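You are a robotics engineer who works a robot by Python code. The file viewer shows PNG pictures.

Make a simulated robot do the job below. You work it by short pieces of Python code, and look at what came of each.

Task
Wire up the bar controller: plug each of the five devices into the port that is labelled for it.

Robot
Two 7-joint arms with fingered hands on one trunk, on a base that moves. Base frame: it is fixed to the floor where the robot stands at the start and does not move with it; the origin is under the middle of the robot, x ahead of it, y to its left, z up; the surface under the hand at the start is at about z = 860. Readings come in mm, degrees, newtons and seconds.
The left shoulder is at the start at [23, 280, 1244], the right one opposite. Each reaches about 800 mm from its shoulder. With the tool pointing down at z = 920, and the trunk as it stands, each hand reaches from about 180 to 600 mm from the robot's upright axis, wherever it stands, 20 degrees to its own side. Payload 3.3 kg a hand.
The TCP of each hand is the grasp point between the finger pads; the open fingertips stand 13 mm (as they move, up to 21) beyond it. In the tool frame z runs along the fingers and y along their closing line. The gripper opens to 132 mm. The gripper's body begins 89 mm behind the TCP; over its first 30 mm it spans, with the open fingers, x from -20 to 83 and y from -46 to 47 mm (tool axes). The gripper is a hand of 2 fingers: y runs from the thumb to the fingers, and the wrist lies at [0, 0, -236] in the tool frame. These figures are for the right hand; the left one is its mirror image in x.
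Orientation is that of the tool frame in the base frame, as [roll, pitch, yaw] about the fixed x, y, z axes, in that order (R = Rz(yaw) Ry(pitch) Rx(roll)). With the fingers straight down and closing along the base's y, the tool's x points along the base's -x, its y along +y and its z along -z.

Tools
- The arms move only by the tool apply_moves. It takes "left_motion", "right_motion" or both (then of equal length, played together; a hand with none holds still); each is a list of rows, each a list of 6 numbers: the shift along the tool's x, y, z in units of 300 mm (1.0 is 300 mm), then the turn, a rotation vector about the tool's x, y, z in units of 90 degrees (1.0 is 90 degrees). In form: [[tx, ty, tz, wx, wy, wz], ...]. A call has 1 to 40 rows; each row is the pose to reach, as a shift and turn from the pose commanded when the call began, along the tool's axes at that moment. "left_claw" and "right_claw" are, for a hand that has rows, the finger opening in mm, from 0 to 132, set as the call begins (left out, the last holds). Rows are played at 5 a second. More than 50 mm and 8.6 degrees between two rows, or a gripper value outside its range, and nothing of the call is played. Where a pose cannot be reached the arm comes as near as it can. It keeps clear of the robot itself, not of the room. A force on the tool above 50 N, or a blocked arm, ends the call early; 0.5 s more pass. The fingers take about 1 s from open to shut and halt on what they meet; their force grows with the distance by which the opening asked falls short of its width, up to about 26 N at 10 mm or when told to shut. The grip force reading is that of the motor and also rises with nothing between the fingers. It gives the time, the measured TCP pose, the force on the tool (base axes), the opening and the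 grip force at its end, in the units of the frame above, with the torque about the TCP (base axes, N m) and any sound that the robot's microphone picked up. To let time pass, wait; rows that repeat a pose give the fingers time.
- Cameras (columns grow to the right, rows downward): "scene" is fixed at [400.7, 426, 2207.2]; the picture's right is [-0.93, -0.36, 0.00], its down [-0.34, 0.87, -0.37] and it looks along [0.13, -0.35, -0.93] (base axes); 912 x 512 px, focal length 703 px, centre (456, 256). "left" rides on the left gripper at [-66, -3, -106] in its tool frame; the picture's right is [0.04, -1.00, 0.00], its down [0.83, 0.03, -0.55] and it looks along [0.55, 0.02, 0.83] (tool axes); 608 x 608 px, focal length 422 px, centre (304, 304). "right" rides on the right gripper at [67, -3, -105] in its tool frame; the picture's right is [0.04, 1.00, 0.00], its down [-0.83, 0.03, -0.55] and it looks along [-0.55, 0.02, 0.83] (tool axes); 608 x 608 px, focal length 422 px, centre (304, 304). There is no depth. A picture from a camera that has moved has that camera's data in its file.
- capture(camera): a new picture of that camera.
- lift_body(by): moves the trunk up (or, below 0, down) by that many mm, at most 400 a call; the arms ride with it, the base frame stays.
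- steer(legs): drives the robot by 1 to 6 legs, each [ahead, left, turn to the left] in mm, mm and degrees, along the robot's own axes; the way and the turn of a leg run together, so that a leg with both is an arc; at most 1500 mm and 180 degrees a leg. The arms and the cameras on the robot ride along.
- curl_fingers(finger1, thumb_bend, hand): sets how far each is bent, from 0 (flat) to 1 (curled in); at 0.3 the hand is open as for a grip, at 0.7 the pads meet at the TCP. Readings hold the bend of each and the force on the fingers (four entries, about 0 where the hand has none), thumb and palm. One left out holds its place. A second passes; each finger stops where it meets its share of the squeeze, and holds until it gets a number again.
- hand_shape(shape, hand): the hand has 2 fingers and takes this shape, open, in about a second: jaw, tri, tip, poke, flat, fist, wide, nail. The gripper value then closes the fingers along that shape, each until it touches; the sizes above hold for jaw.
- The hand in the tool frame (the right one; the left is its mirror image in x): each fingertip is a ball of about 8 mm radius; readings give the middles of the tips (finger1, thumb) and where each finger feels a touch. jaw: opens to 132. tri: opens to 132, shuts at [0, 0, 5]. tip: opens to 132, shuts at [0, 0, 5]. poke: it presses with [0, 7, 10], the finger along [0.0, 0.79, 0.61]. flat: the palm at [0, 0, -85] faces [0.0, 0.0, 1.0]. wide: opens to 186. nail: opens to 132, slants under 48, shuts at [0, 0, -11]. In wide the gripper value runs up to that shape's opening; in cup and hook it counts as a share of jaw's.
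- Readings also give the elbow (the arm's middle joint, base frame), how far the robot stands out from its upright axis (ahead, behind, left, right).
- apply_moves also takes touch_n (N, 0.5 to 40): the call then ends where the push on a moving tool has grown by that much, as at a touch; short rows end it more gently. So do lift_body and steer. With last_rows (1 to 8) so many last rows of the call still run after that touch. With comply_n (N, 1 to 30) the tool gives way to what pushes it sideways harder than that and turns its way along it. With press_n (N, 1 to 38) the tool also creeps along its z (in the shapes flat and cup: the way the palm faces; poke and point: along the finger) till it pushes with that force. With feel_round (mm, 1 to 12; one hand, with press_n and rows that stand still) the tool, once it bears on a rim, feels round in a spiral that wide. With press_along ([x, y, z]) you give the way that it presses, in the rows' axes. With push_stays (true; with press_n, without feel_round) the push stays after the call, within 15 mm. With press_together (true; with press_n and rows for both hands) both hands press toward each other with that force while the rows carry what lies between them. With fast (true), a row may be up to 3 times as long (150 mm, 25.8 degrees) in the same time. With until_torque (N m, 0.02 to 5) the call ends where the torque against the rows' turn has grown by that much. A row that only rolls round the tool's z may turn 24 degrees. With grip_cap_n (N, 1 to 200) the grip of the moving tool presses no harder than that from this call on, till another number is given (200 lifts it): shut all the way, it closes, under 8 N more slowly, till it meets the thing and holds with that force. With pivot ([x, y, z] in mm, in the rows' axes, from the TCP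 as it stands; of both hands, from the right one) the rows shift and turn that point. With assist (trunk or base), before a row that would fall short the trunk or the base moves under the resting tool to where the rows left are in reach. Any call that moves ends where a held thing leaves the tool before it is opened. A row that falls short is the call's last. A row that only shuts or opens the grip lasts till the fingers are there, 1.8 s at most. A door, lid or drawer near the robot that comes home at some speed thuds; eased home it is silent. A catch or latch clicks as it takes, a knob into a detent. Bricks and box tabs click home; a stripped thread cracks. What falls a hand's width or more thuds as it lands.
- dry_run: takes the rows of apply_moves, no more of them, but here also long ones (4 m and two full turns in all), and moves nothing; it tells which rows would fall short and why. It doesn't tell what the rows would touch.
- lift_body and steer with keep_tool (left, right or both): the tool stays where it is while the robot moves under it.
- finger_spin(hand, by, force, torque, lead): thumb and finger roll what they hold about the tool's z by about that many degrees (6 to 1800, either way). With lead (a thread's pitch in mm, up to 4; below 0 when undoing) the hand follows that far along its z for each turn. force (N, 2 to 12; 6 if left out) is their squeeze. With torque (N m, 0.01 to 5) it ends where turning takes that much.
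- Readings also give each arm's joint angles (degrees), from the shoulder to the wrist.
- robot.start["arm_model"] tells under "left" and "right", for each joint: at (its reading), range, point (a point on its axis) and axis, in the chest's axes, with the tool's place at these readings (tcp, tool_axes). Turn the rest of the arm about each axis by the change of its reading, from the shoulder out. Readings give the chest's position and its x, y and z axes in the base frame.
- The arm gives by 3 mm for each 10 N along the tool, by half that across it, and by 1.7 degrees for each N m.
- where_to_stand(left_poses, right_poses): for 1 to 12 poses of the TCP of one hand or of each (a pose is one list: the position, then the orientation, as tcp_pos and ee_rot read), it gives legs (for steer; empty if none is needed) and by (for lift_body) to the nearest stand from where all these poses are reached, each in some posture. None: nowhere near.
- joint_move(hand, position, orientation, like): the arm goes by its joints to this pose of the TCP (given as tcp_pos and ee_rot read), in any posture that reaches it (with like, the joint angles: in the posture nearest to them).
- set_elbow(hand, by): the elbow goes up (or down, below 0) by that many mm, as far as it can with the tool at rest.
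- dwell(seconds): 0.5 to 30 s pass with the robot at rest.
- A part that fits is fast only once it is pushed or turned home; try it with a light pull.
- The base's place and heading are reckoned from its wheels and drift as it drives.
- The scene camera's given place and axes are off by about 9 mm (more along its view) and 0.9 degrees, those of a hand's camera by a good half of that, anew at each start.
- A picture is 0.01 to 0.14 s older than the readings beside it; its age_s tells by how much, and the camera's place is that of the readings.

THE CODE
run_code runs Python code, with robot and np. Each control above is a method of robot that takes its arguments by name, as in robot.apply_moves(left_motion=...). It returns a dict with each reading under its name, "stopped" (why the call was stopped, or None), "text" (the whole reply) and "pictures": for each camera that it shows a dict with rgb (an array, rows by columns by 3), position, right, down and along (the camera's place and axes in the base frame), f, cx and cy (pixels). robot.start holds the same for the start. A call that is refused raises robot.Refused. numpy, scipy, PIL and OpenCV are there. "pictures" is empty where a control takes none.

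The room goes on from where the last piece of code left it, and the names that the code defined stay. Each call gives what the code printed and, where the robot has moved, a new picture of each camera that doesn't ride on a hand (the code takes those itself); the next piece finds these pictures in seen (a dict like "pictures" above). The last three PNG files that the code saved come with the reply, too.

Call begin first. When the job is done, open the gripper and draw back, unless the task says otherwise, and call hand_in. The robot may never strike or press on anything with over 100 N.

Request:
begin()

```text
The code runs in /workdir/runs/start0.
time: 0.0
left_tcp_pos: [381.2, 150.6, 1222.7]
left_ee_rot: [-180.0, 0.0, -180.0]
left_wrist_force: [0.4, 0.3, 0.1]
left_torque: [0.01, -0.01, -0.02]
left_grip_width: 132.0
left_gripper_force: 0.1
left_shape: jaw
left_bend: [0.3, 0.3]
left_finger forces: [0.1, 0.0, 0.0, 0.0, 0.1, 0.0]
left_fingertips: [[0.0, 73.8, 4.8], [0.2, -75.0, 4.5]]
left_joint angles: [148.0, 3.0, -122.5, 76.5, -83.7, 60.9, -120.6]
left_elbow: [195.6, 273.1, 1480.5]
right_tcp_pos: [386.8, -134.1, 1151.5]
right_ee_rot: [179.9, 0.0, 180.0]
right_wrist_force: [1.1, 0.8, -0.1]
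right_torque: [0.01, 0.02, -0.01]
right_grip_width: 131.8
right_gripper_force: 0.0
right_shape: jaw
right_bend: [0.3, 0.3]
right_finger forces: [0.1, 0.0, 0.0, 0.1, 0.0, 0.0]
right_fingertips: [[-0.6, 73.8, 5.2], [-0.5, -74.2, 5.0]]
right_joint angles: [134.8, 8.3, -109.6, 85.8, -82.3, 44.0, 72.8]
right_elbow: [238.5, -295.9, 1440.5]
trunk travel left (down, up): [-525.0, 236.0]
robot x, y, heading: [2.5, 0.4, 0.2]
stands out: [472.0, 280.0, 346.0, 361.0]
chest position: [7.3, -0.0, 1242.9]
chest axes: [[0.9998, 0.0, -0.0183], [0.0, 1.0, 0.0001], [0.0183, -0.0001, 0.9998]]
at 0 s; pictures: scene
```

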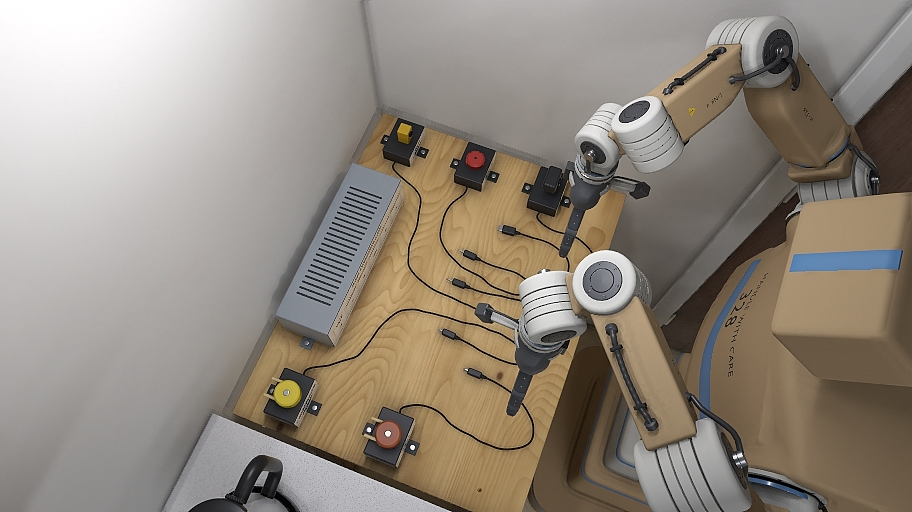

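```python
from PIL import Image
import json
print(robot.start.keys())
print(json.dumps(robot.start['arm_model'],default=str))
def save(p,name,scale=1):
    im=Image.fromarray(p['rgb'])
    if scale!=1: im=im.resize((int(im.width*scale),int(im.height*scale)),Image.LANCZOS)
    im.save(name)
rl=robot.capture(camera='left'); rr=robot.capture(camera='right')
print(rl['text'])
pl=rl['pictures']['left']; pr=rr['pictures']['right']
print({k:v for k,v in pl.items() if k!='rgb'})
print({k:v for k,v in pr.items() if k!='rgb'})
save(pl,'l.png',1.5); save(pr,'r.png',1.5)
ps=robot.start['pictures']['scene']
Image.fromarray(ps['rgb']).crop((220,90,660,512)).resize((1320,1266),Image.LANCZOS).save('s.png')
```

```text
dict_keys(['stopped', 'text', 'time', 'left_tcp_pos', 'left_ee_rot', 'left_wrist_force', 'left_torque', 'left_grip_width', 'left_gripper_force', 'left_shape', 'left_bend', 'left_finger forces', 'left_fingertips', 'left_joint angles', 'left_elbow', 'right_tcp_pos', 'right_ee_rot', 'right_wrist_force', 'right_torque', 'right_grip_width', 'right_gripper_force', 'right_shape', 'right_bend', 'right_finger forces', 'right_fingertips', 'right_joint angles', 'right_elbow', 'trunk travel left (down, up)', 'robot x, y, heading', 'stands out', 'chest position', 'chest axes', 'pictures', 'arm_model'])
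{"left": {"at": [148.03, 3.02, -122.52, 76.54, -83.66, 60.88, -120.61], "range": [[-66.0, 170.0], [-23.0, 147.0], [-147.0, 147.0], [2.0, 144.0], [-84.0, 84.0], [-115.0, 115.0], [-172.0, 172.0]], "point": [[15.5, 214.2, 0.9], [15.5, 280.3, 0.9], [61.4, 284.9, 75.1], [182.2, 271.8, 241.2], [310.2, 119.1, 258.1], [364.2, 150.6, 224.9], [365.5, 150.6, 169.9]], "axis": [[0.0, -1.0, 0.0001], [-0.8502, 0.0, 0.5264], [-0.5257, -0.0528, -0.849], [0.702, 0.5368, -0.468], [-0.3994, -0.2474, -0.8828], [-0.5086, 0.8609, -0.0112], [-0.0223, -0.0002, 0.9998]], "slides": [false, false, false, false, false, false, false], "tcp": [369.5, 150.6, -11.4], "tool_axes": [[-0.9998, 0.0005, -0.0223], [0.0005, 1.0, 0.0002], [0.0223, 0.0002, -0.9998]]}, "right": {"at": [134.83, 8.29, -109.6, 85.76, -82.34, 43.98, 72.76], "range": [[-66.0, 170.0], [-23.0, 147.0], [-147.0, 147.0], [2.0, 144.0], [-84.0, 84.0], [-115.0, 115.0], [-172.0, 172.0]], "point": [[15.5, -214.1, 0.9], [15.5, -280.1, 0.9], [76.6, -292.7, 62.1], [228.5, -295.7, 200.8], [323.6, -119.8, 203.3], [371.6, -134.4, 153.4], [372.8, -134.4, 98.4]], "axis": [[0.0, -1.0, 0.0001], [0.7076, 0.0, -0.7066], [0.6993, -0.1441, 0.7002], [-0.6324, 0.332, 0.6999], [0.6727, -0.2127, 0.7087], [0.2964, 0.9551, 0.0053], [0.0208, -0.0009, -0.9998]], "slides": [false, false, false, false, false, false, false], "tcp": [376.5, -134.6, -82.9], "tool_axes": [[-0.9998, 0.0001, -0.0208], [0.0001, 1.0, -0.0009], [0.0208, -0.0009, -0.9998]]}}
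taken
{'position': array([ 447.4,  147.2, 1328.6]), 'right': array([-4.210e-02, -9.991e-01, -2.000e-04]), 'down': array([-0.8324,  0.0349,  0.553 ]), 'along': array([-0.5525,  0.0234, -0.8332]), 'f': 421.6, 'cx': 304.0, 'cy': 304.0, 'age_s': 0.083}
{'position': array([ 320.4, -137.5, 1257.2]), 'right': array([-4.070e-02,  9.992e-01, -3.000e-04]), 'down': array([0.8325, 0.034 , 0.553 ]), 'along': array([ 0.5525,  0.0223, -0.8332]), 'f': 421.6, 'cx': 304.0, 'cy': 304.0, 'age_s': 0.097}
at 0 s; pictures: l.png, r.png, s.png
```

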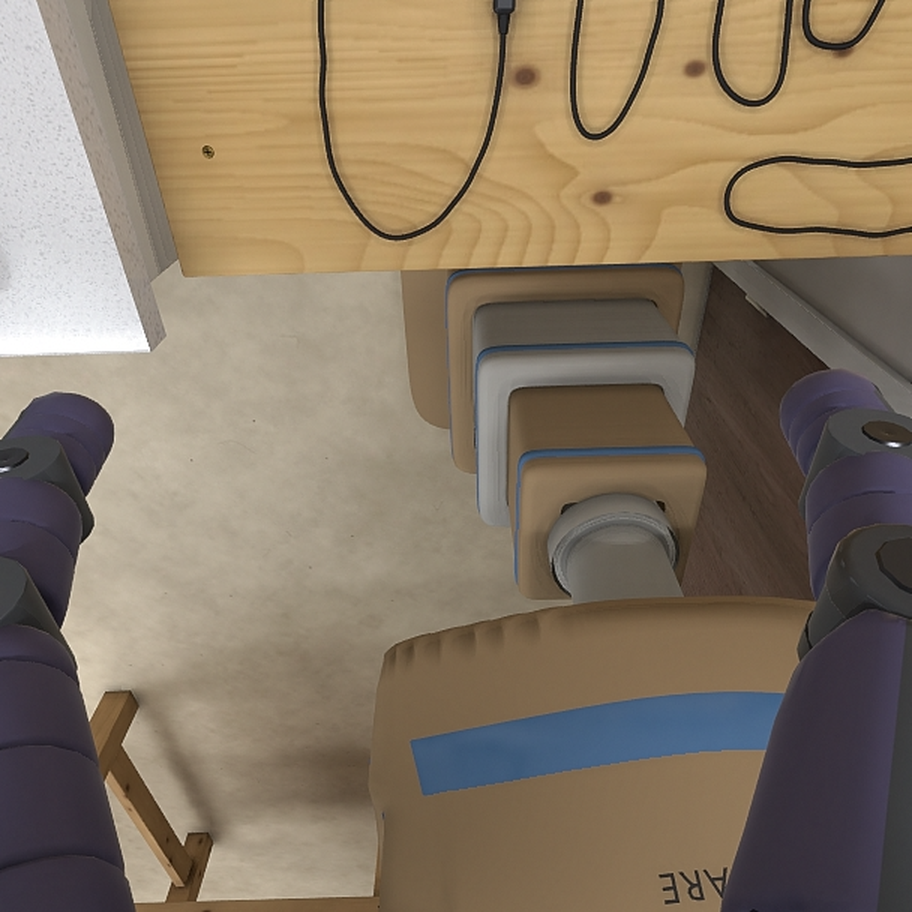

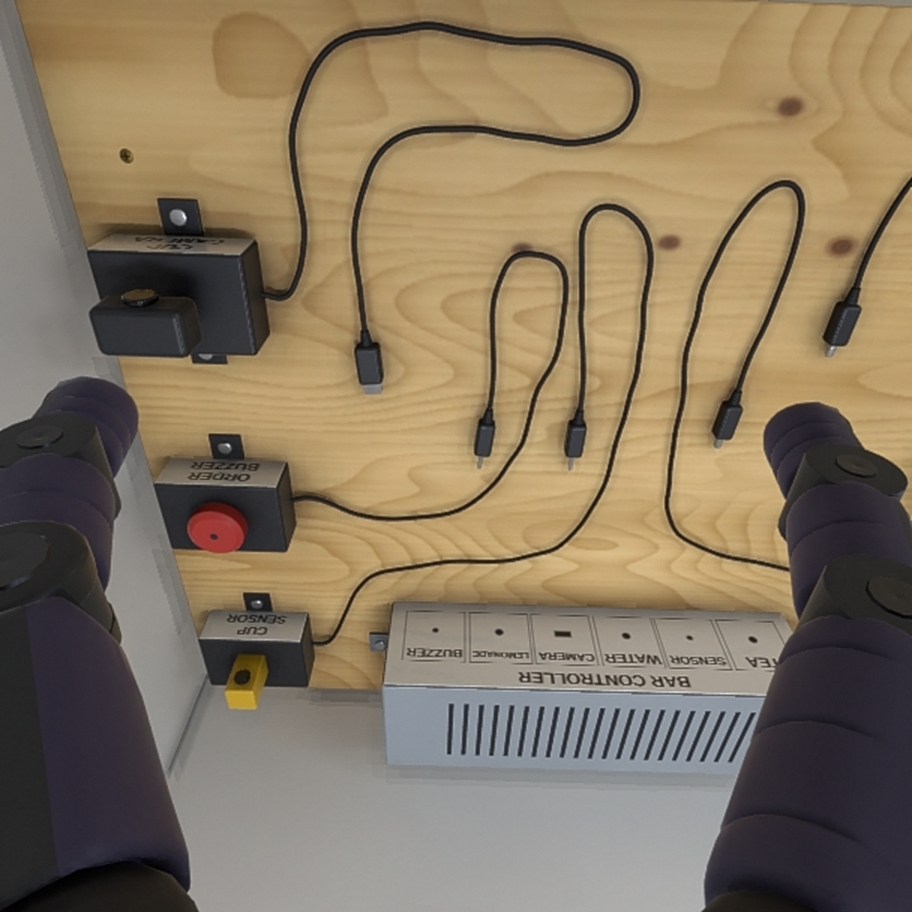

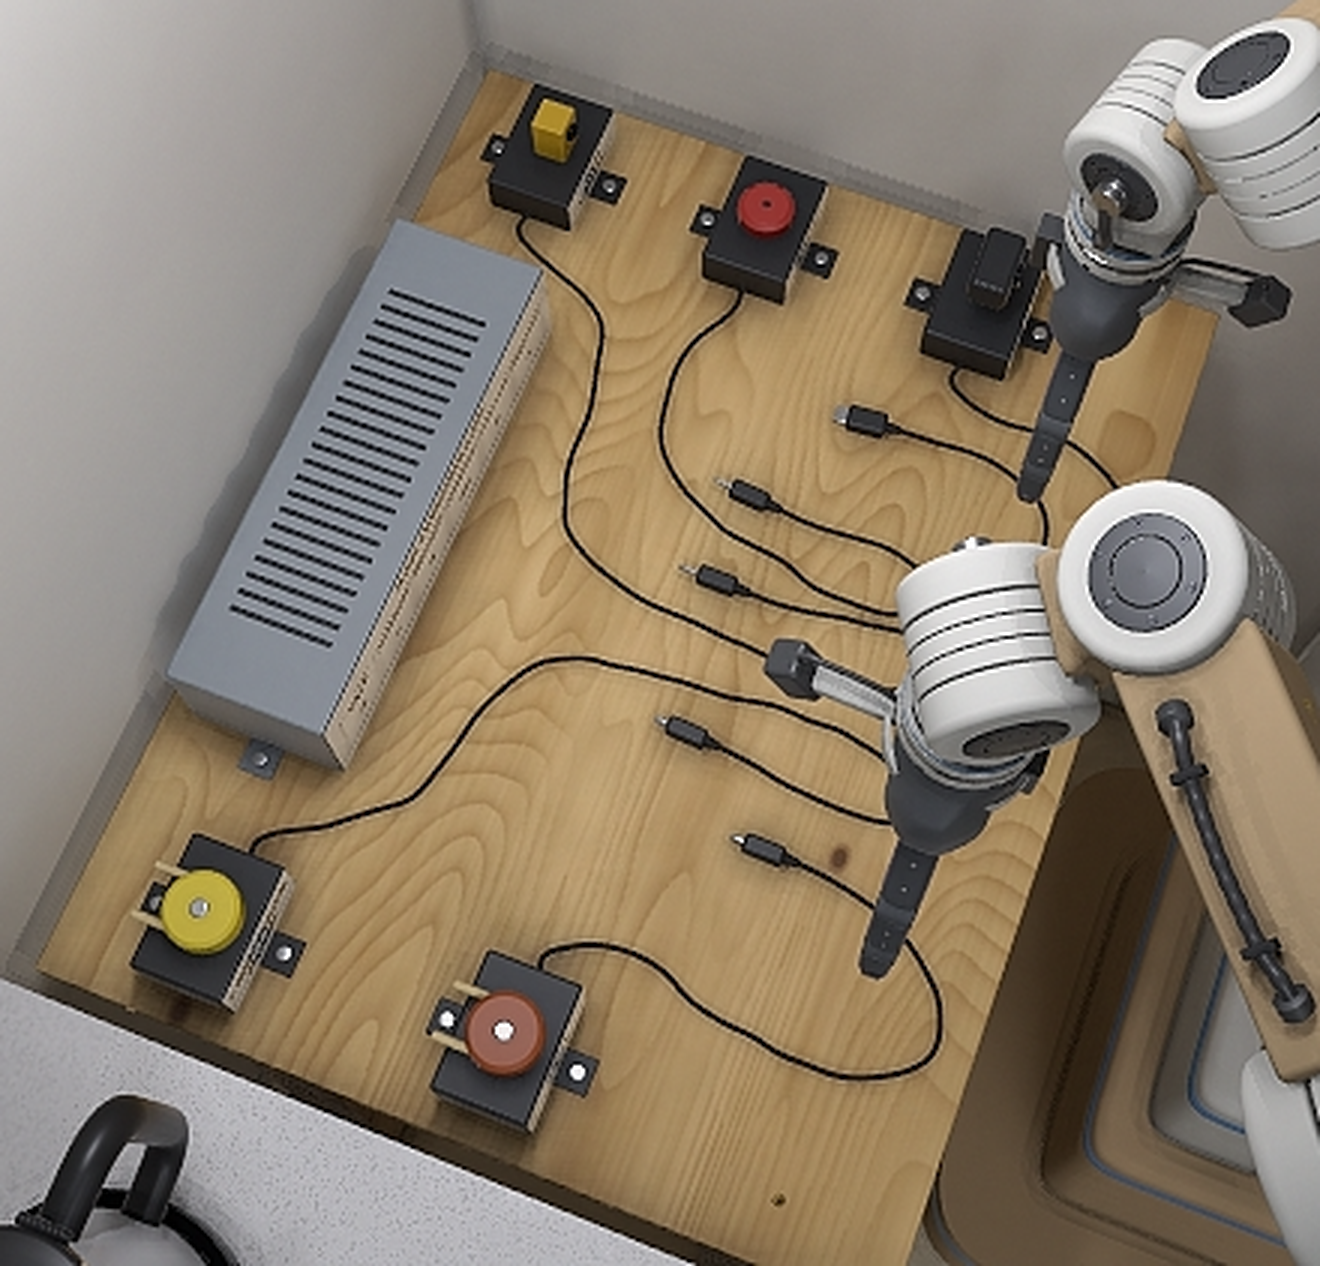

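```python
from scipy.spatial.transform import Rotation as Rot
import cv2
np.set_printoptions(precision=2,suppress=True,linewidth=160)
def RPY(r): return Rot.from_euler('xyz',r,degrees=True).as_matrix()
def toRPY(R): return Rot.from_matrix(R).as_euler('xyz',degrees=True)
def ray(p,u,v):
    d=np.array(p['along'])+np.array(p['right'])*(u-p['cx'])/p['f']+np.array(p['down'])*(v-p['cy'])/p['f']
    return np.array(p['position'],float),d/np.linalg.norm(d)
def onz(p,u,v,z):
    o,d=ray(p,u,v); return o+d*(z-o[2])/d[2]
def onplane(p,u,v,p0,n):
    o,d=ray(p,u,v); return o+d*np.dot(np.array(p0)-o,n)/np.dot(d,n)
def proj(p,X):
    q=np.array(X,float)-p['position']; z=q@p['along']
    return np.array([p['cx']+p['f']*(q@p['right'])/z,p['cy']+p['f']*(q@p['down'])/z])
def tri(obs):
    A=np.zeros((3,3));b=np.zeros(3)
    for p,u,v in obs:
        o,d=ray(p,u,v);M=np.eye(3)-np.outer(d,d);A+=M;b+=M@o
    X=np.linalg.solve(A,b)
    return X,[np.round(proj(p,X)-[u,v],1).tolist() for p,u,v in obs]
for n,(u,v) in dict(usb=(370,363),buz=(485,438),sen=(576,438),lem=(728,420),tea=(843,323),cbl=(392,603),cbr=(780,613)).items():
    print(n,onz(pr,u/1.5,v/1.5,866 if n[0]!='c' else 860))
for n,(u,v) in dict(usb=(508,231),buz=(470,255),sen=(459,283),lem=(449,334),tea=(475,373),cl=(334,346),yel=(287,394),brn=(388,434),cam=(550,185),corner=(384,114),corner2=(233,413),c3=(625,195)).items():
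    print(n,onz(ps,u,v,866))
Image.fromarray(pr['rgb'][::-1,::-1]).crop((40,80,400,260)).resize((1440,720),Image.LANCZOS).save('a.png')
```

```text
usb [ 506.75 -188.23  866.  ]
buz [ 563.21 -106.56  866.  ]
sen [560.5  -40.31 866.  ]
lem [540.97  66.12 866.  ]
tea [465.61 120.62 866.  ]
cbl [ 743.25 -177.48  860.  ]
cbr [741.71 172.16 860.  ]
usb [ 514.46 -166.43  866.  ]
buz [569.15 -87.38 866.  ]
sen [568.22 -22.25 866.  ]
lem [548.21  84.13 866.  ]
tea [473.23 138.13 866.  ]
cl [748.85 187.94 866.  ]
yel [792.77 305.46 866.  ]
brn [583.99 304.36 866.  ]
cam [ 466.82 -300.34  866.  ]
corner [ 868.88 -335.39  866.  ]
corner2 [871.76 374.49 866.  ]
c3 [ 310.49 -335.38  866.  ]
at 0 s; pictures: a.png
```

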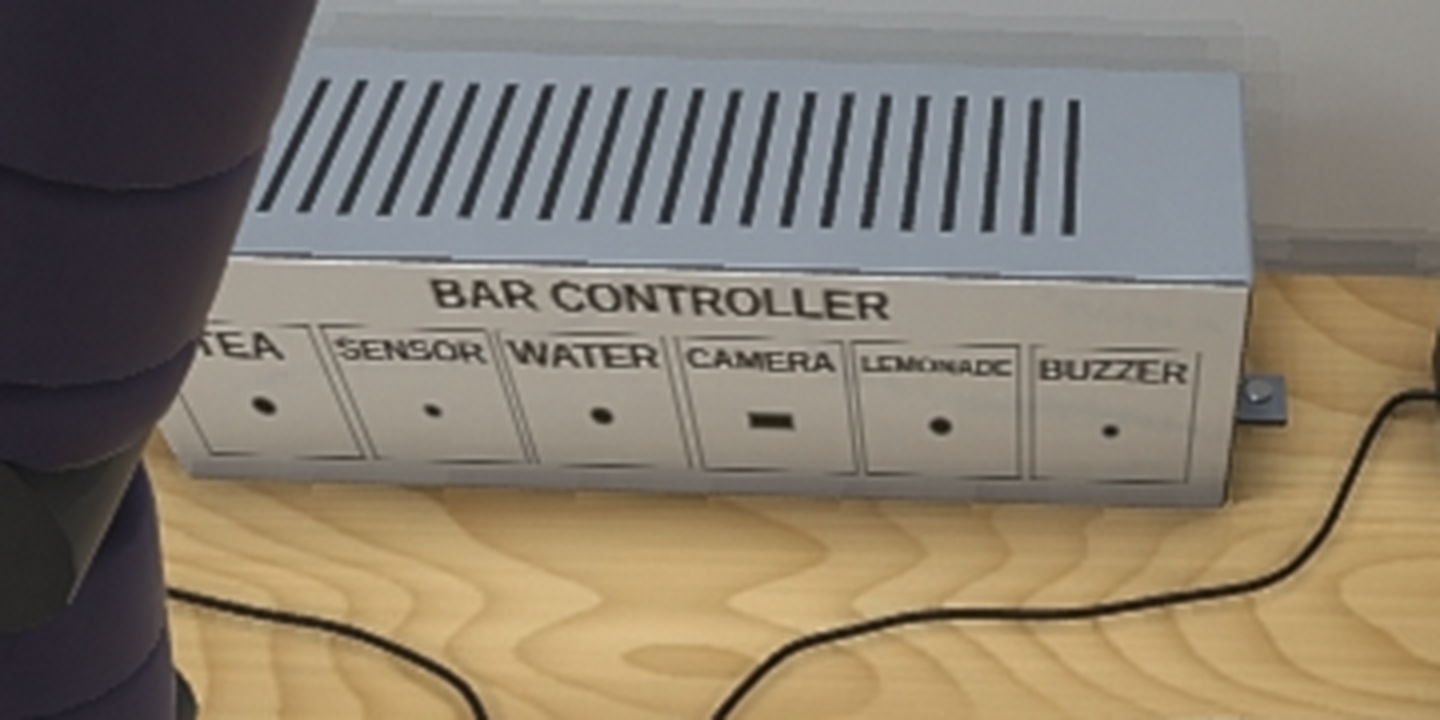

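```python
import time
S=dict(robot.start)
def upd(r):
    for k,v in r.items():
        if k not in('pictures',): S[k]=v
    return r
def pose(h): return np.array(S[h+'_tcp_pos'],float),RPY(S[h+'_ee_rot'])
def mkrows(h,pos,R=None,step=30,ang=7,frm=None):
    p0,R0=pose(h) if frm is None else frm
    if R is None: R=R0
    d=R0.T@(np.array(pos,float)-p0); w=Rot.from_matrix(R0.T@R).as_rotvec(degrees=True)
    n=int(max(1,np.ceil(np.linalg.norm(d)/step),np.ceil(np.linalg.norm(w)/ang)))
    return [list(np.r_[d*k/n/300,w*k/n/90]) for k in range(1,n+1)]
def st(h):
    print(h,'t',S['time'],'pos',S[h+'_tcp_pos'],'rot',S[h+'_ee_rot'],'F',S[h+'_wrist_force'],'T',S[h+'_torque'],'w',S[h+'_grip_width'],'gf',S[h+'_gripper_force'],'stopped',S['stopped'])
def goto(h,pos,R=None,step=30,ang=7,claw=None,hold=0,q=False,**kw):
    rows=mkrows(h,pos,R,step,ang); rows+= [rows[-1]]*hold
    assert len(rows)<=40,len(rows)
    a={h+'_motion':rows}
    if claw is not None: a[h+'_claw']=claw
    r=upd(robot.apply_moves(**a,**kw))
    if not q: st(h)
    return r
def dry(h,pos,R=None,**k):
    r=robot.dry_run(**{h+'_motion':mkrows(h,pos,R,**k)}); print(r['text']); return r
def Rt(h,tilt=0,yaw=0):
    # fingers down, camera behind the hand, leaning forward by tilt, heading yaw
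    R=np.diag([-1.,1,-1]) if h=='right' else np.diag([1.,-1,-1])
    return Rot.from_euler('z',yaw,degrees=True).as_matrix()@Rot.from_euler('y',-tilt,degrees=True).as_matrix()@R
def cap(c):
    return robot.capture(camera=c)['pictures'][c]
print(Rt('right',20),Rt('left',20))
for sgn in (1,-1):
    rows=[[0,0,0,0,0,sgn*k*0.25] for k in range(1,9)]
    print(robot.dry_run(left_motion=rows)['text'])
```

```text
[[-0.94  0.    0.34]
 [ 0.    1.    0.  ]
 [-0.34  0.   -0.94]] [[ 0.94  0.    0.34]
 [ 0.   -1.    0.  ]
 [ 0.34  0.   -0.94]]
left hand would fall short: row 4, 5, 6, 7, 8 (row 4: joint 3, 7 at its end (1 is at the shoulder); short by 1.0 mm and 7.0 degrees; another posture of the arm reaches the last pose; with assist the robot looks for a place from which the rows are in reach)
left fingertips at the last pose, as now bent (base frame): [[379.0, 77.0, 1219.0], [380.0, 226.0, 1219.0]]
every row is in reach
left fingertips at the last pose, as now bent (base frame): [[379.0, 77.0, 1219.0], [380.0, 226.0, 1219.0]]
at 0 s; pictures: scene
```

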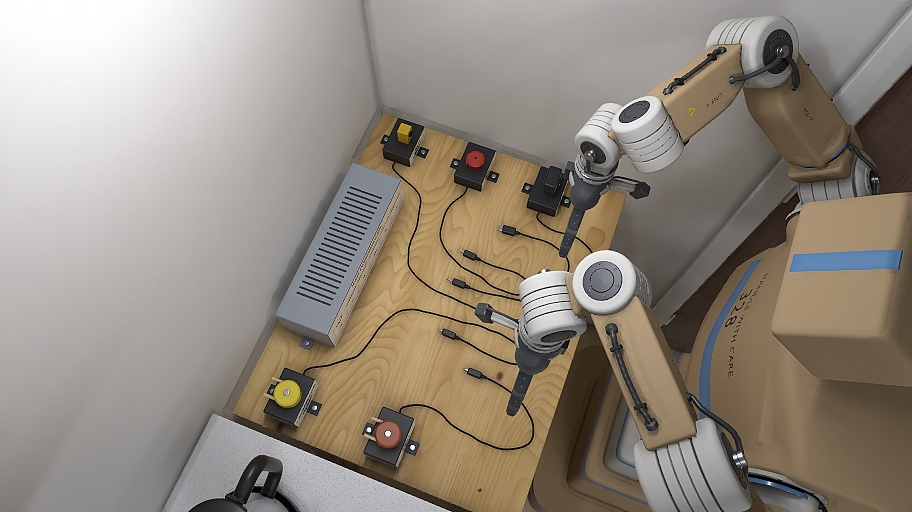

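```python
rows=[[0,0,0,0,0,-k*2/9] for k in range(1,10)]
r=upd(robot.apply_moves(left_motion=rows)); st('left'); print(S['left_joint angles'])
goto('left',[420,200,1090],Rt('left',10))
p=cap('left'); L1=p
def show(p,name,box=None,scale=1.5,flip=None):
    im=Image.fromarray(p['rgb'])
    if box is not None: im=im.crop(tuple(int(b) for b in box))
    im=im.resize((int(im.width*scale),int(im.height*scale)),Image.BICUBIC if scale>3 else Image.LANCZOS)
    if flip: im=im.rotate(180)
    im.save(name)
show(p,'a.png',scale=2,flip=True)
print(S['left_joint angles'],S['left_elbow'])
```

```text
left t 3.0 pos [379.4, 150.8, 1223.8] rot [-179.7, 0.1, -0.2] F [-0.2, -0.1, -0.2] T [-0.02, 0.0, 0.0] w 132.0 gf 0.0 stopped None
[151.3, 2.6, -127.8, 80.1, -74.3, 64.4, 64.8]
left t 5.2 pos [419.0, 199.0, 1087.5] rot [179.9, -10.1, 0.1] F [-0.4, -0.8, 0.8] T [0.0, -0.01, -0.01] w 132.0 gf 0.1 stopped None
[136.3, 20.4, -123.3, 106.0, -62.1, 26.2, 82.6] [231.8, 358.2, 1433.0]
at 5 s; pictures: scene, a.png
```

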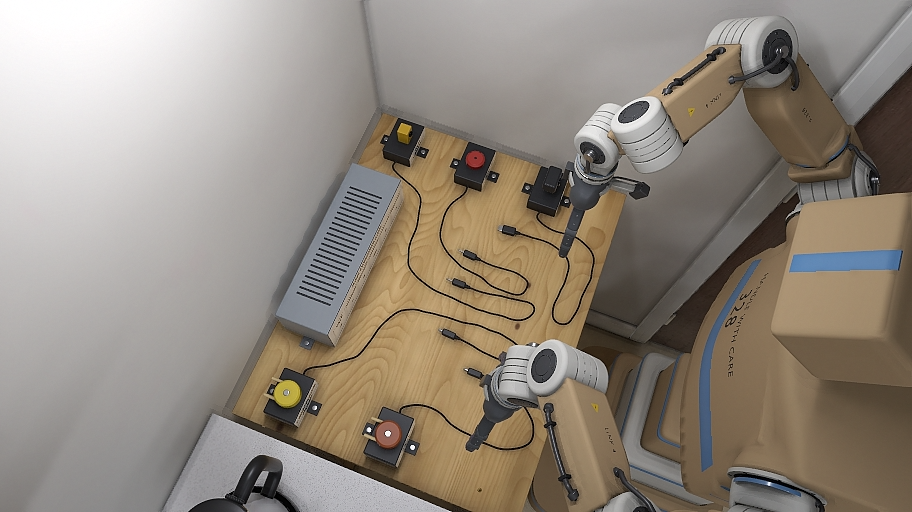

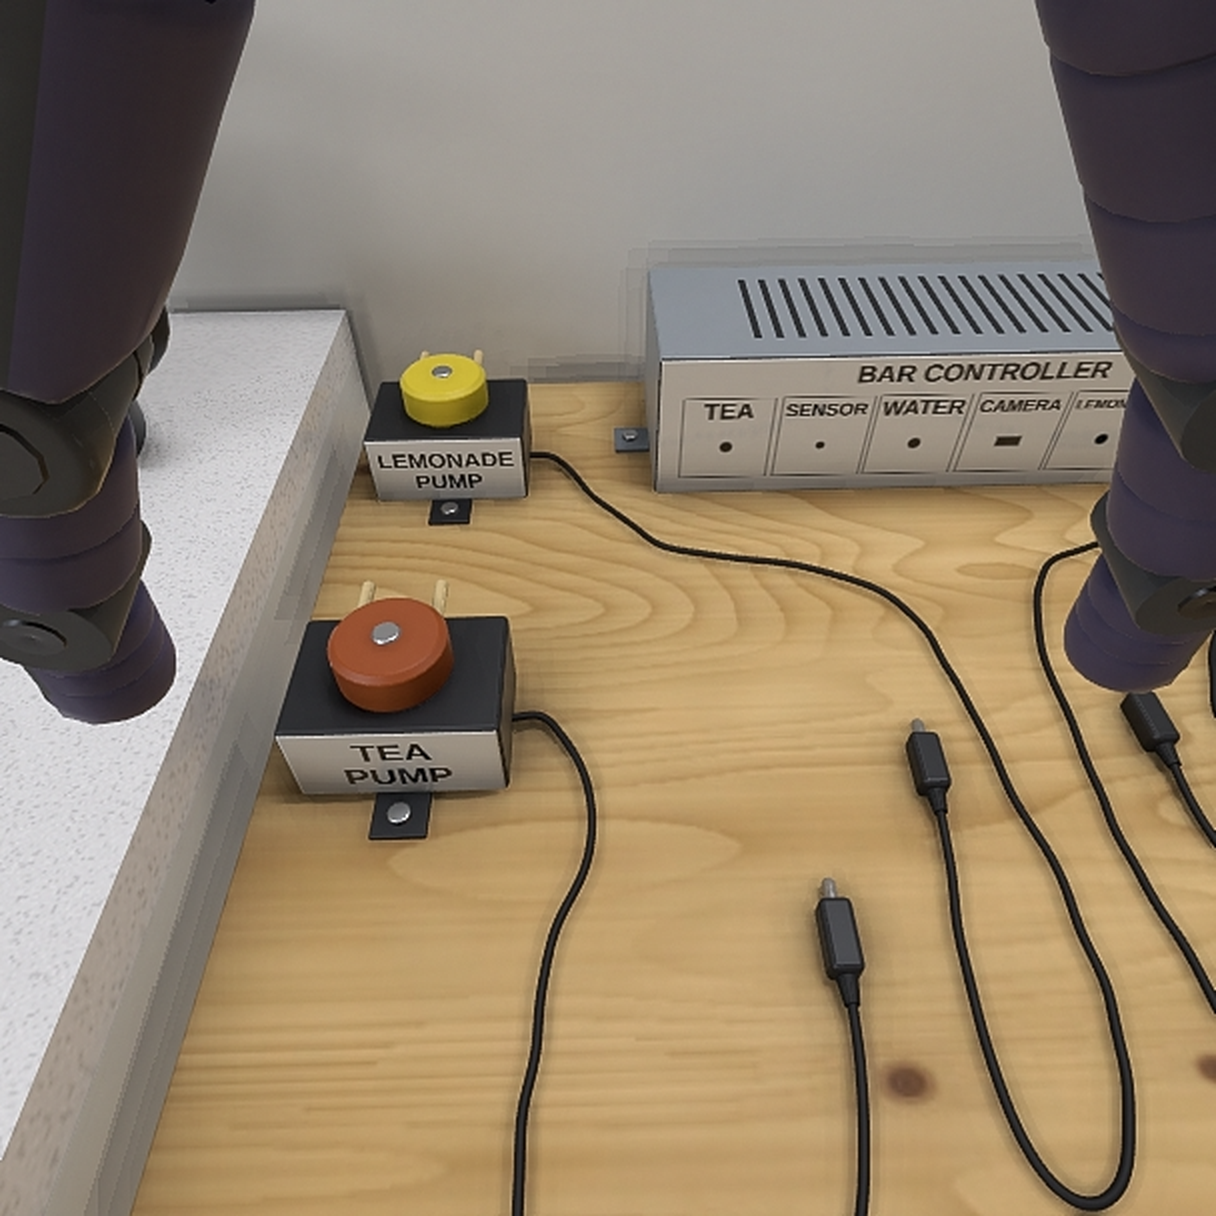

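```python
sc=seen['scene']
for uv in [(636,342),(690,292),(860,115),(905,68)]:
    print('floor line',uv,onz(sc,*uv,0))
for uv in [(384,114),(500,152),(625,195),(560,390)]:
    print('table',uv,onz(sc,*uv,860))
for uv in [(708,262),(900,420)]:
    print('floor L',onz(pl,uv[0]/1.5,uv[1]/1.5,0))
for uv in [(15,5),(130,420),(205,680)]:
    print('table edge R',onz(pr,uv[0]/1.5,uv[1]/1.5,860))
for uv in [(183,275),(900,257)]:
    print('table front L',onz(pl,uv[0]/1.5,uv[1]/1.5,860))
print('counter', tri([(sc,213,414),(L1,608-345/2,608-311/2)]))
print('ctrl top corner', tri([(sc,329,333),(L1,608-660/2,608-358/2)]))
show(sc,'a.png',(560,0,912,400),3)
for t in (0,15,25):
  for P in ([560,-106,875],[720,-148,900],[720,-32,900],[545,70,875]):
    print(t,P,robot.where_to_stand(right_poses=[P+list(toRPY(Rt('right',t)))])['text'])
```

```text
floor line (636, 342) [  71.94 -329.88    0.  ]
floor line (690, 292) [ -48.37 -559.01    0.  ]
floor line (860, 115) [ -461.59 -1456.03     0.  ]
floor line (905, 68) [ -586.5  -1728.06     0.  ]
table (384, 114) [ 870.98 -338.8   860.  ]
table (500, 152) [ 594.99 -341.13  860.  ]
table (625, 195) [ 310.09 -338.79  860.  ]
table (560, 390) [310.05 108.69 860.  ]
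floor L [  31.54 -363.39    0.  ]
floor L [-374.   -897.53    0.  ]
table edge R [ 316.25 -363.62  860.  ]
table edge R [ 562.11 -364.8   860.  ]
table edge R [ 858.68 -363.3   860.  ]
table front L [307.45 357.4  860.  ]
table front L [ 298.49 -173.33  860.  ]
counter (array([901.02, 378.76, 892.83]), [[0.6, -7.0], [8.6, -3.0]])
ctrl top corner (array([749.65, 169.98, 939.28]), [[2.3, -5.9], [10.4, -2.1]])
0 [560, -106, 875] legs: [[150.0, 0.0, 0.0]]
by: 0.0
0 [720, -148, 900] legs: [[150.0, 0.0, 0.0], [0.0, 0.0, 30.0]]
by: 0.0
0 [720, -32, 900] legs: [[150.0, 0.0, 0.0], [0.0, 0.0, 30.0]]
by: -100.0
0 [545, 70, 875] legs: [[75.0, 75.0, 0.0], [0.0, 0.0, 15.0]]
by: -100.0
15 [560, -106, 875] legs: [[75.0, 75.0, 0.0]]
by: 0.0
15 [720, -148, 900] legs: [[150.0, 0.0, 0.0], [0.0, 0.0, 15.0]]
by: 0.0
15 [720, -32, 900] legs: [[150.0, 0.0, 0.0], [0.0, 0.0, 30.0]]
by: 0.0
15 [545, 70, 875] legs: [[75.0, 75.0, 0.0], [0.0, 0.0, 15.0]]
by: 0.0
25 [560, -106, 875] legs: [[75.0, 0.0, 0.0]]
by: 0.0
25 [720, -148, 900] legs: [[150.0, 0.0, 0.0], [0.0, 0.0, 15.0]]
by: 0.0
25 [720, -32, 900] legs: [[150.0, 0.0, 0.0], [0.0, 0.0, 15.0]]
by: -100.0
25 [545, 70, 875] legs: [[75.0, 75.0, 0.0]]
by: -100.0
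at 5 s; pictures: scene, a.png
```

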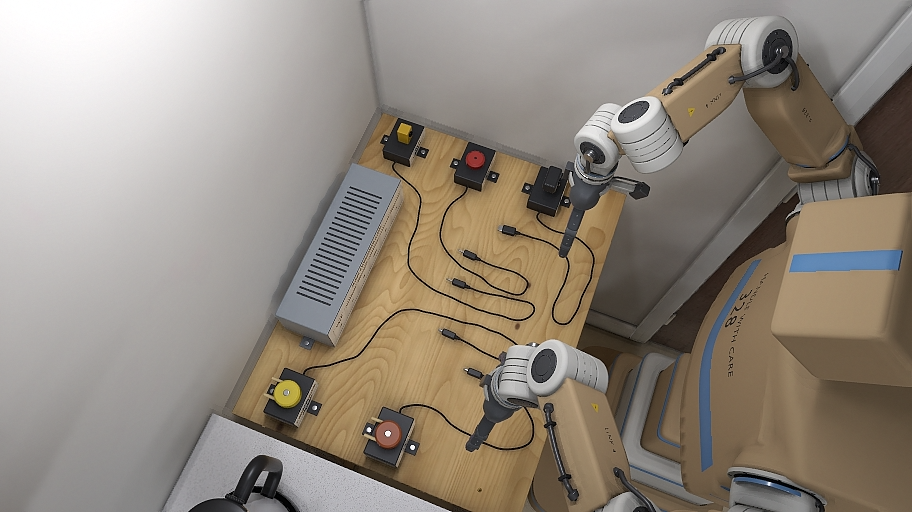

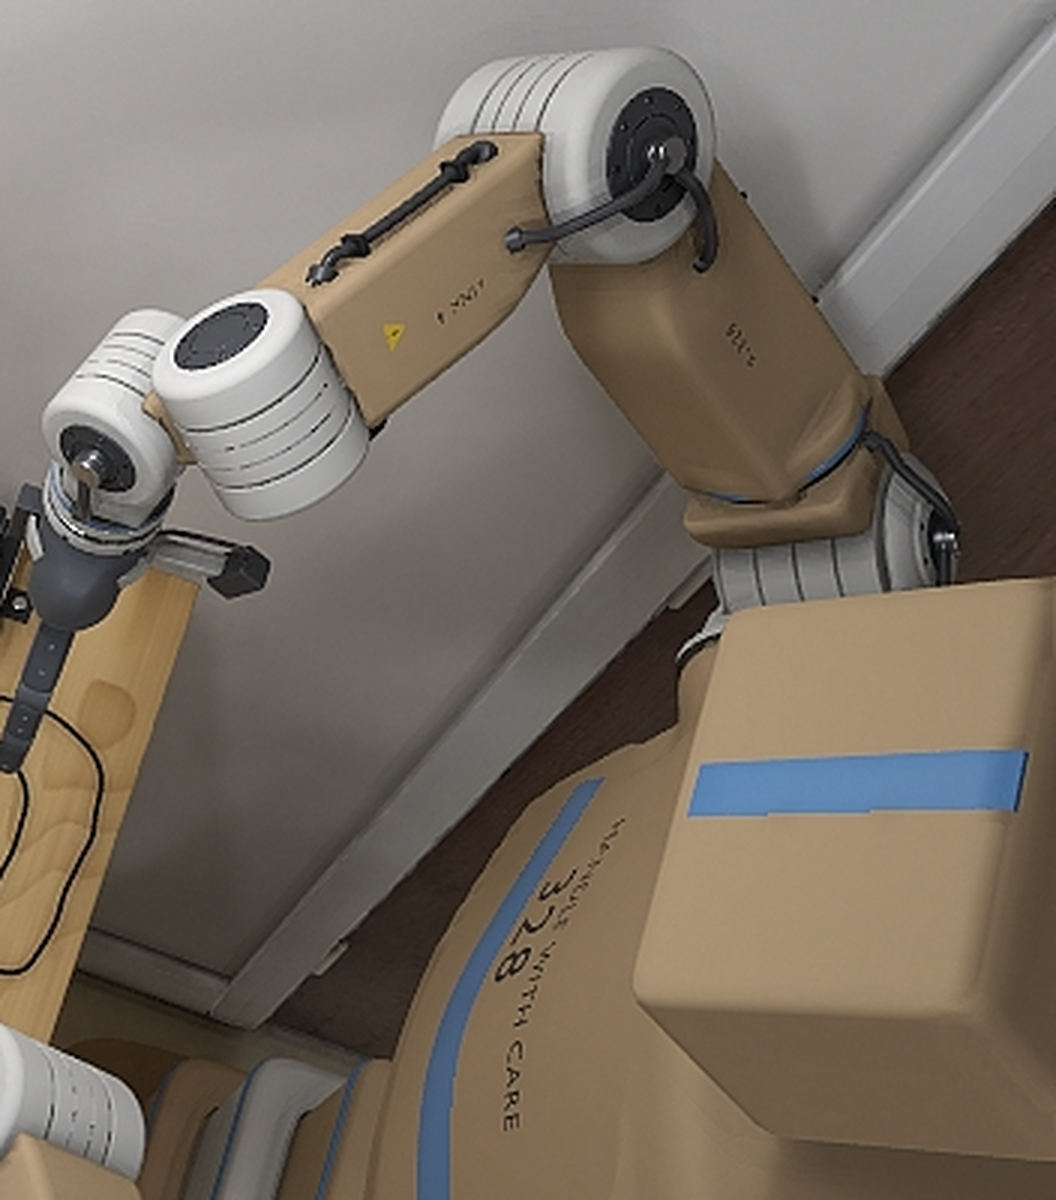

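```python
print(onz(sc,528,500,250),onz(sc,528,500,300),onz(sc,600,345,250))
for P,t,y in [([200,330,980],0,-25),([220,300,950],0,-20),([180,400,980],0,-40),([230,260,960],0,-20)]:
    print(P,end=' '); dry('left',P,Rt('left',t,y))
```

```text
[257.52 271.36 250.  ] [261.18 275.31 300.  ] [ 202.52 -198.61  250.  ]
[200, 330, 980] left hand would fall short: row 8, 9, 10 (row 8: joint 3, 4 at its end (1 is at the shoulder); short by 28.0 mm and 3.0 degrees; the last pose is in reach with the trunk moved by 150.0 mm; with assist the robot looks for a place from which the rows are in reach)
left fingertips at the last pose, as now bent (base frame): [[170.0, 262.0, 977.0], [233.0, 398.0, 976.0]]
[220, 300, 950] left hand would fall short: row 8, 9 (row 8: joint 4 at its end (1 is at the shoulder); short by 24.0 mm and 2.0 degrees; the last pose is in reach with the trunk moved by 100.0 mm; with assist the robot looks for a place from which the rows are in reach)
left fingertips at the last pose, as now bent (base frame): [[196.0, 230.0, 947.0], [247.0, 370.0, 946.0]]
[180, 400, 980] left hand would fall short: row 9, 10, 11, 12 (row 9: joint 3, 4 at its end (1 is at the shoulder); short by 29.0 mm and 3.0 degrees; the last pose is in reach with the trunk moved by 100.0 mm; with assist the robot looks for a place from which the rows are in reach)
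left fingertips at the last pose, as now bent (base frame): [[134.0, 343.0, 976.0], [229.0, 457.0, 976.0]]
[230, 260, 960] left hand would fall short: row 8 (row 8: joint 3, 4 at its end (1 is at the shoulder); short by 29.0 mm and 3.0 degrees; the last pose is in reach with the trunk moved by 50.0 mm; with assist the robot looks for a place from which the rows are in reach)
left fingertips at the last pose, as now bent (base frame): [[206.0, 190.0, 957.0], [257.0, 330.0, 957.0]]
at 5 s; pictures: scene
```

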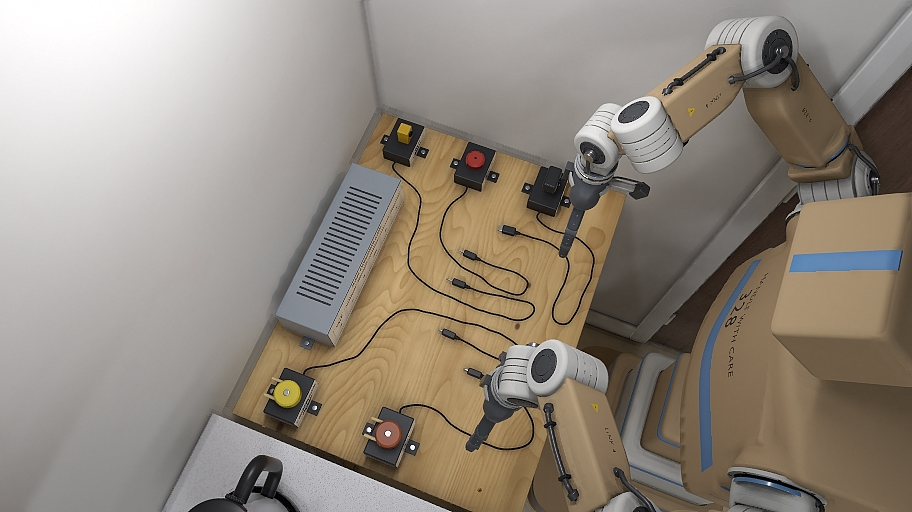

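```python
ok=None
for P,t,y in [([230,400,1000],0,-35),([250,380,1000],0,-30),([270,360,1000],0,-25)]:
    print(P,end=' '); r=dry('left',P,Rt('left',t,y))
    if 'every row' in r['text'] and ok is None: ok=(P,t,y)
if ok:
    goto('left',ok[0],Rt('left',ok[1],ok[2]))
    p=cap('left'); L2=p; show(p,'a.png',scale=2,flip=True)
```

```text
[230, 400, 1000] every row is in reach
left fingertips at the last pose, as now bent (base frame): [[189.0, 339.0, 996.0], [274.0, 461.0, 996.0]]
[250, 380, 1000] every row is in reach
left fingertips at the last pose, as now bent (base frame): [[214.0, 316.0, 997.0], [289.0, 445.0, 996.0]]
[270, 360, 1000] every row is in reach
left fingertips at the last pose, as now bent (base frame): [[240.0, 293.0, 997.0], [303.0, 428.0, 996.0]]
left t 7.8 pos [229.4, 401.8, 1000.0] rot [179.8, -0.2, -34.7] F [0.1, -0.4, 0.0] T [0.01, 0.01, -0.04] w 132.0 gf 0.0 stopped None
at 8 s; pictures: scene, a.png
```

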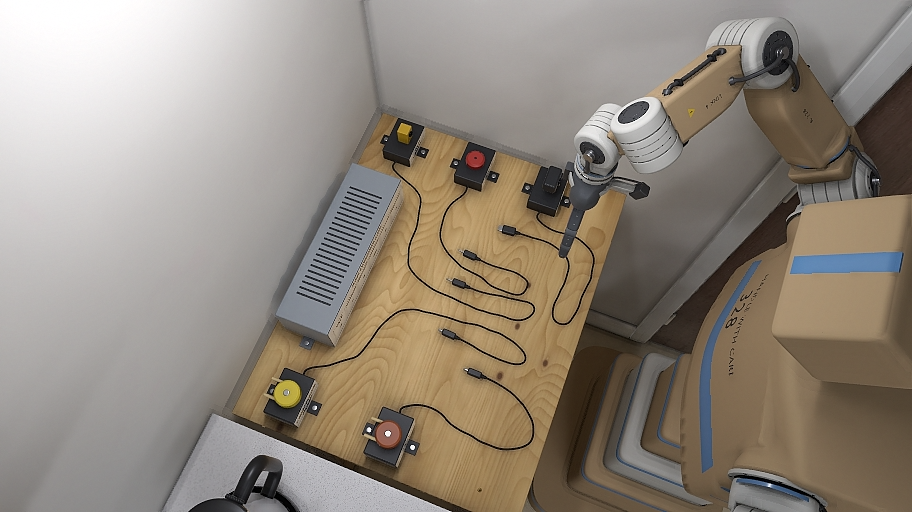

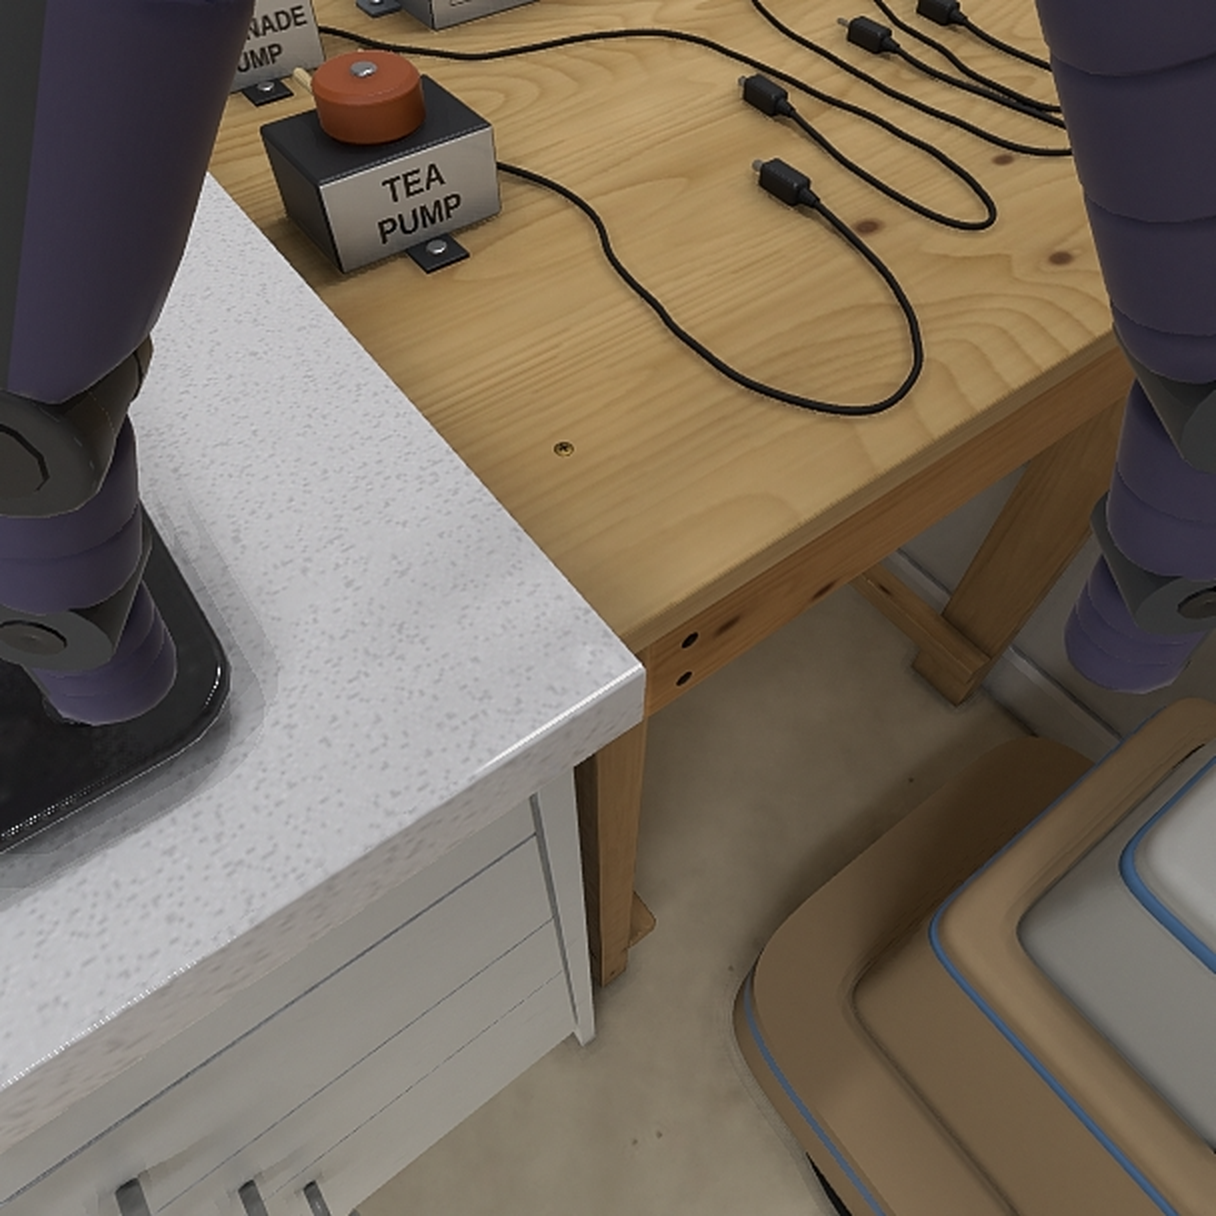

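```python
def U(x,y,s=2,box=(0,0,608,608)):  # pixel of a flipped, scaled crop -> raw
    return (box[2]-x/s, box[3]-y/s)
for n,xy,z in [('legL',(605,985),0),('legL2',(627,970),0),('legR',(960,705),0),('legR2',(915,668),0),('cab',(585,1047),0),('rail',(655,920),100),('rail2',(640,945),100),('apron',(650,715),770),('counter corner',(643,667),900),('edge',(640,640),860),('edge',(1110,330),860)]:
    print(n,onz(L2,*U(*xy),z))
for z in (150,200,250,300):
    print(z,[onz(L2,*U(*xy),z) for xy in [(750,985),(800,910),(980,760),(1040,738),(800,1130)]])
# column corners by triangulation with the first left picture and the scene picture
sc=seen['scene']
show(sc,'a.png',(520,300,760,512),5)
```

```text
legL [325.36 326.49   0.  ]
legL2 [322.75 294.76   0.  ]
legR [ 316.05 -317.88    0.  ]
legR2 [ 397.9  -312.66    0.  ]
cab [285.8  385.46   0.  ]
rail [332.52 249.53 100.  ]
rail2 [321.47 280.18 100.  ]
apron [296.93 325.28 770.  ]
counter corner [262.49 363.05 900.  ]
edge [288.39 341.82 860.  ]
edge [290.06  71.71 860.  ]
150 [array([213.51, 220.74, 150.  ]), array([237.05, 125.06, 150.  ]), array([ 233.04, -175.11,  150.  ]), array([ 207.33, -258.01,  150.  ]), array([ 88.51, 269.89, 150.  ])]
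200 [array([211.53, 232.35, 200.  ]), array([233.83, 141.68, 200.  ]), array([ 230.04, -142.76,  200.  ]), array([ 205.68, -221.32,  200.  ]), array([ 93.08, 278.92, 200.  ])]
250 [array([209.55, 243.95, 250.  ]), array([230.62, 158.3 , 250.  ]), array([ 227.03, -110.41,  250.  ]), array([ 204.02, -184.62,  250.  ]), array([ 97.65, 287.95, 250.  ])]
300 [array([207.56, 255.55, 300.  ]), array([227.4 , 174.91, 300.  ]), array([224.02, -78.07, 300.  ]), array([ 202.36, -147.93,  300.  ]), array([102.22, 296.97, 300.  ])]
at 8 s; pictures: a.png
```

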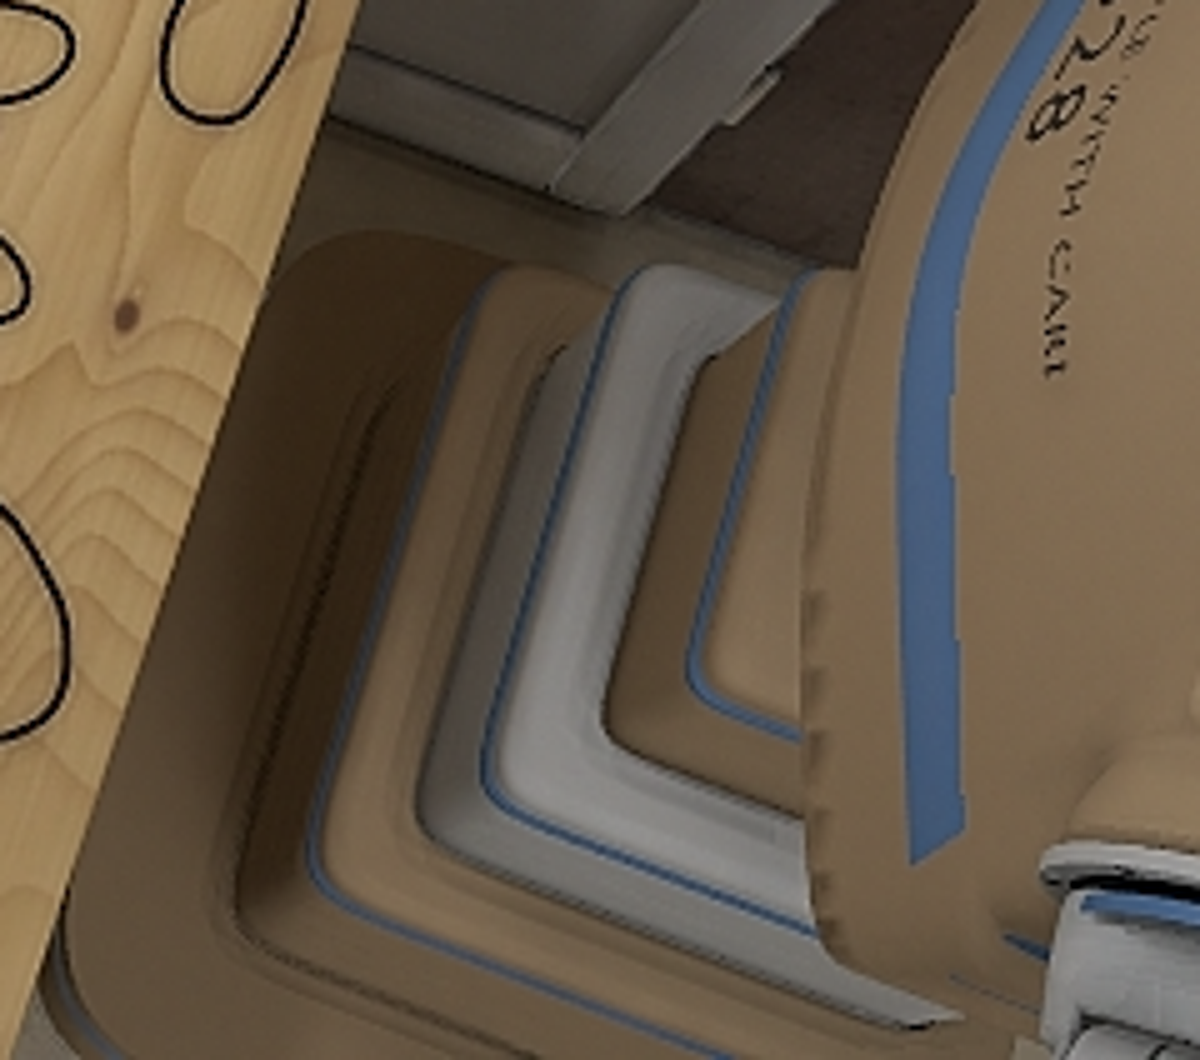

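```python
from scipy.optimize import least_squares
AM=robot.start['arm_model']
def fk(h,q):
    m=AM[h]; R=np.eye(3); t=np.zeros(3); pts=[]
    for i in range(7):
        a=np.array(m['axis'][i],float); a/=np.linalg.norm(a); p=np.array(m['point'][i],float)
        pts.append(R@p+t)
        Ri=Rot.from_rotvec(a*np.radians(q[i]-m['at'][i])).as_matrix()
        t=t+R@(p-Ri@p); R=R@Ri
    return R@np.array(m['tcp'])+t, R@np.array(m['tool_axes']).T, np.array(pts)
def chest(): return np.array(S['chest position'],float),np.array(S['chest axes'],float).T
c,C=chest(); p_,R_,pts=fk('left',S['left_joint angles']); print(c+C@p_,S['left_tcp_pos'],toRPY(C@R_),c+C@pts[3],S['left_elbow'])
def Rf(h,tilt=0,yaw=0):
    # camera on top (ahead of the hand)
    return Rt(h,tilt,yaw)@np.diag([-1.,-1,1])
rng=np.random.default_rng(0)
def iks(h,P,R,c,C=np.eye(3),n=14):
    m=AM[h]; lo,hi=np.array(m['range']).T; out=[]
    Pl=C.T@(np.array(P)-c); Rl=C.T@R
    def f(q):
        p,r,_=fk(h,q); return np.r_[p-Pl,200*Rot.from_matrix(Rl.T@r).as_rotvec()]
    for k in range(n):
        s=least_squares(f,lo+(hi-lo)*rng.uniform(.1,.9,7),bounds=(lo+2,hi-2),max_nfev=40)
        if s.cost<0.5:
            out.append((s.x,c+C@fk(h,s.x)[2][3]))
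    return out
t0=time.time()
for P in ([725,-148,897],[725,-32,897],[510,-188,872],[545,70,872]):
    o=iks('right',P,Rf('right',55),np.array([67,60,1120.]),n=8)
    print(P)
    for q,e in o: print('   ',np.round(q),np.round(e))
print(time.time()-t0)
show(L2,'a.png',(100,230,200,340),10,True)
```

```text
[ 224.64  400.3  1002.2 ] [229.4, 401.8, 1000.0] [179.8   -0.44 -34.81] [  90.47  557.08 1316.46] [90.2, 554.1, 1315.6]
[725, -148, 897]
    [ 106.   16. -132.   79.  -32.  -27. -117.] [ 362. -279. 1184.]
    [  70.   26.  -65.   77.  -42.  -52. -170.] [ 344. -323. 1038.]
[725, -32, 897]
    [ 61.   5. -53.  67. -20. -66. 161.] [ 347. -221.  995.]
[510, -188, 872]
    [ 15.  36. -37. 136.  14. -84. 126.] [ 168. -379.  891.]
    [  5.  -2.   7. 136. -51. -85. 135.] [ 138. -214.  834.]
    [  5.   2.   3. 136. -44. -85. 134.] [ 135. -232.  833.]
[545, 70, 872]
    [ 59.  -1. -90.  96.  34. -98. 147.] [ 333. -188.  973.]
    [ 56.   0. -80.  98.   6. -97. 164.] [ 326. -195.  961.]
    [ 57.   0. -85.  97.  19. -98. 156.] [ 329. -193.  966.]
5.456743478775024
at 8 s; pictures: a.png
```

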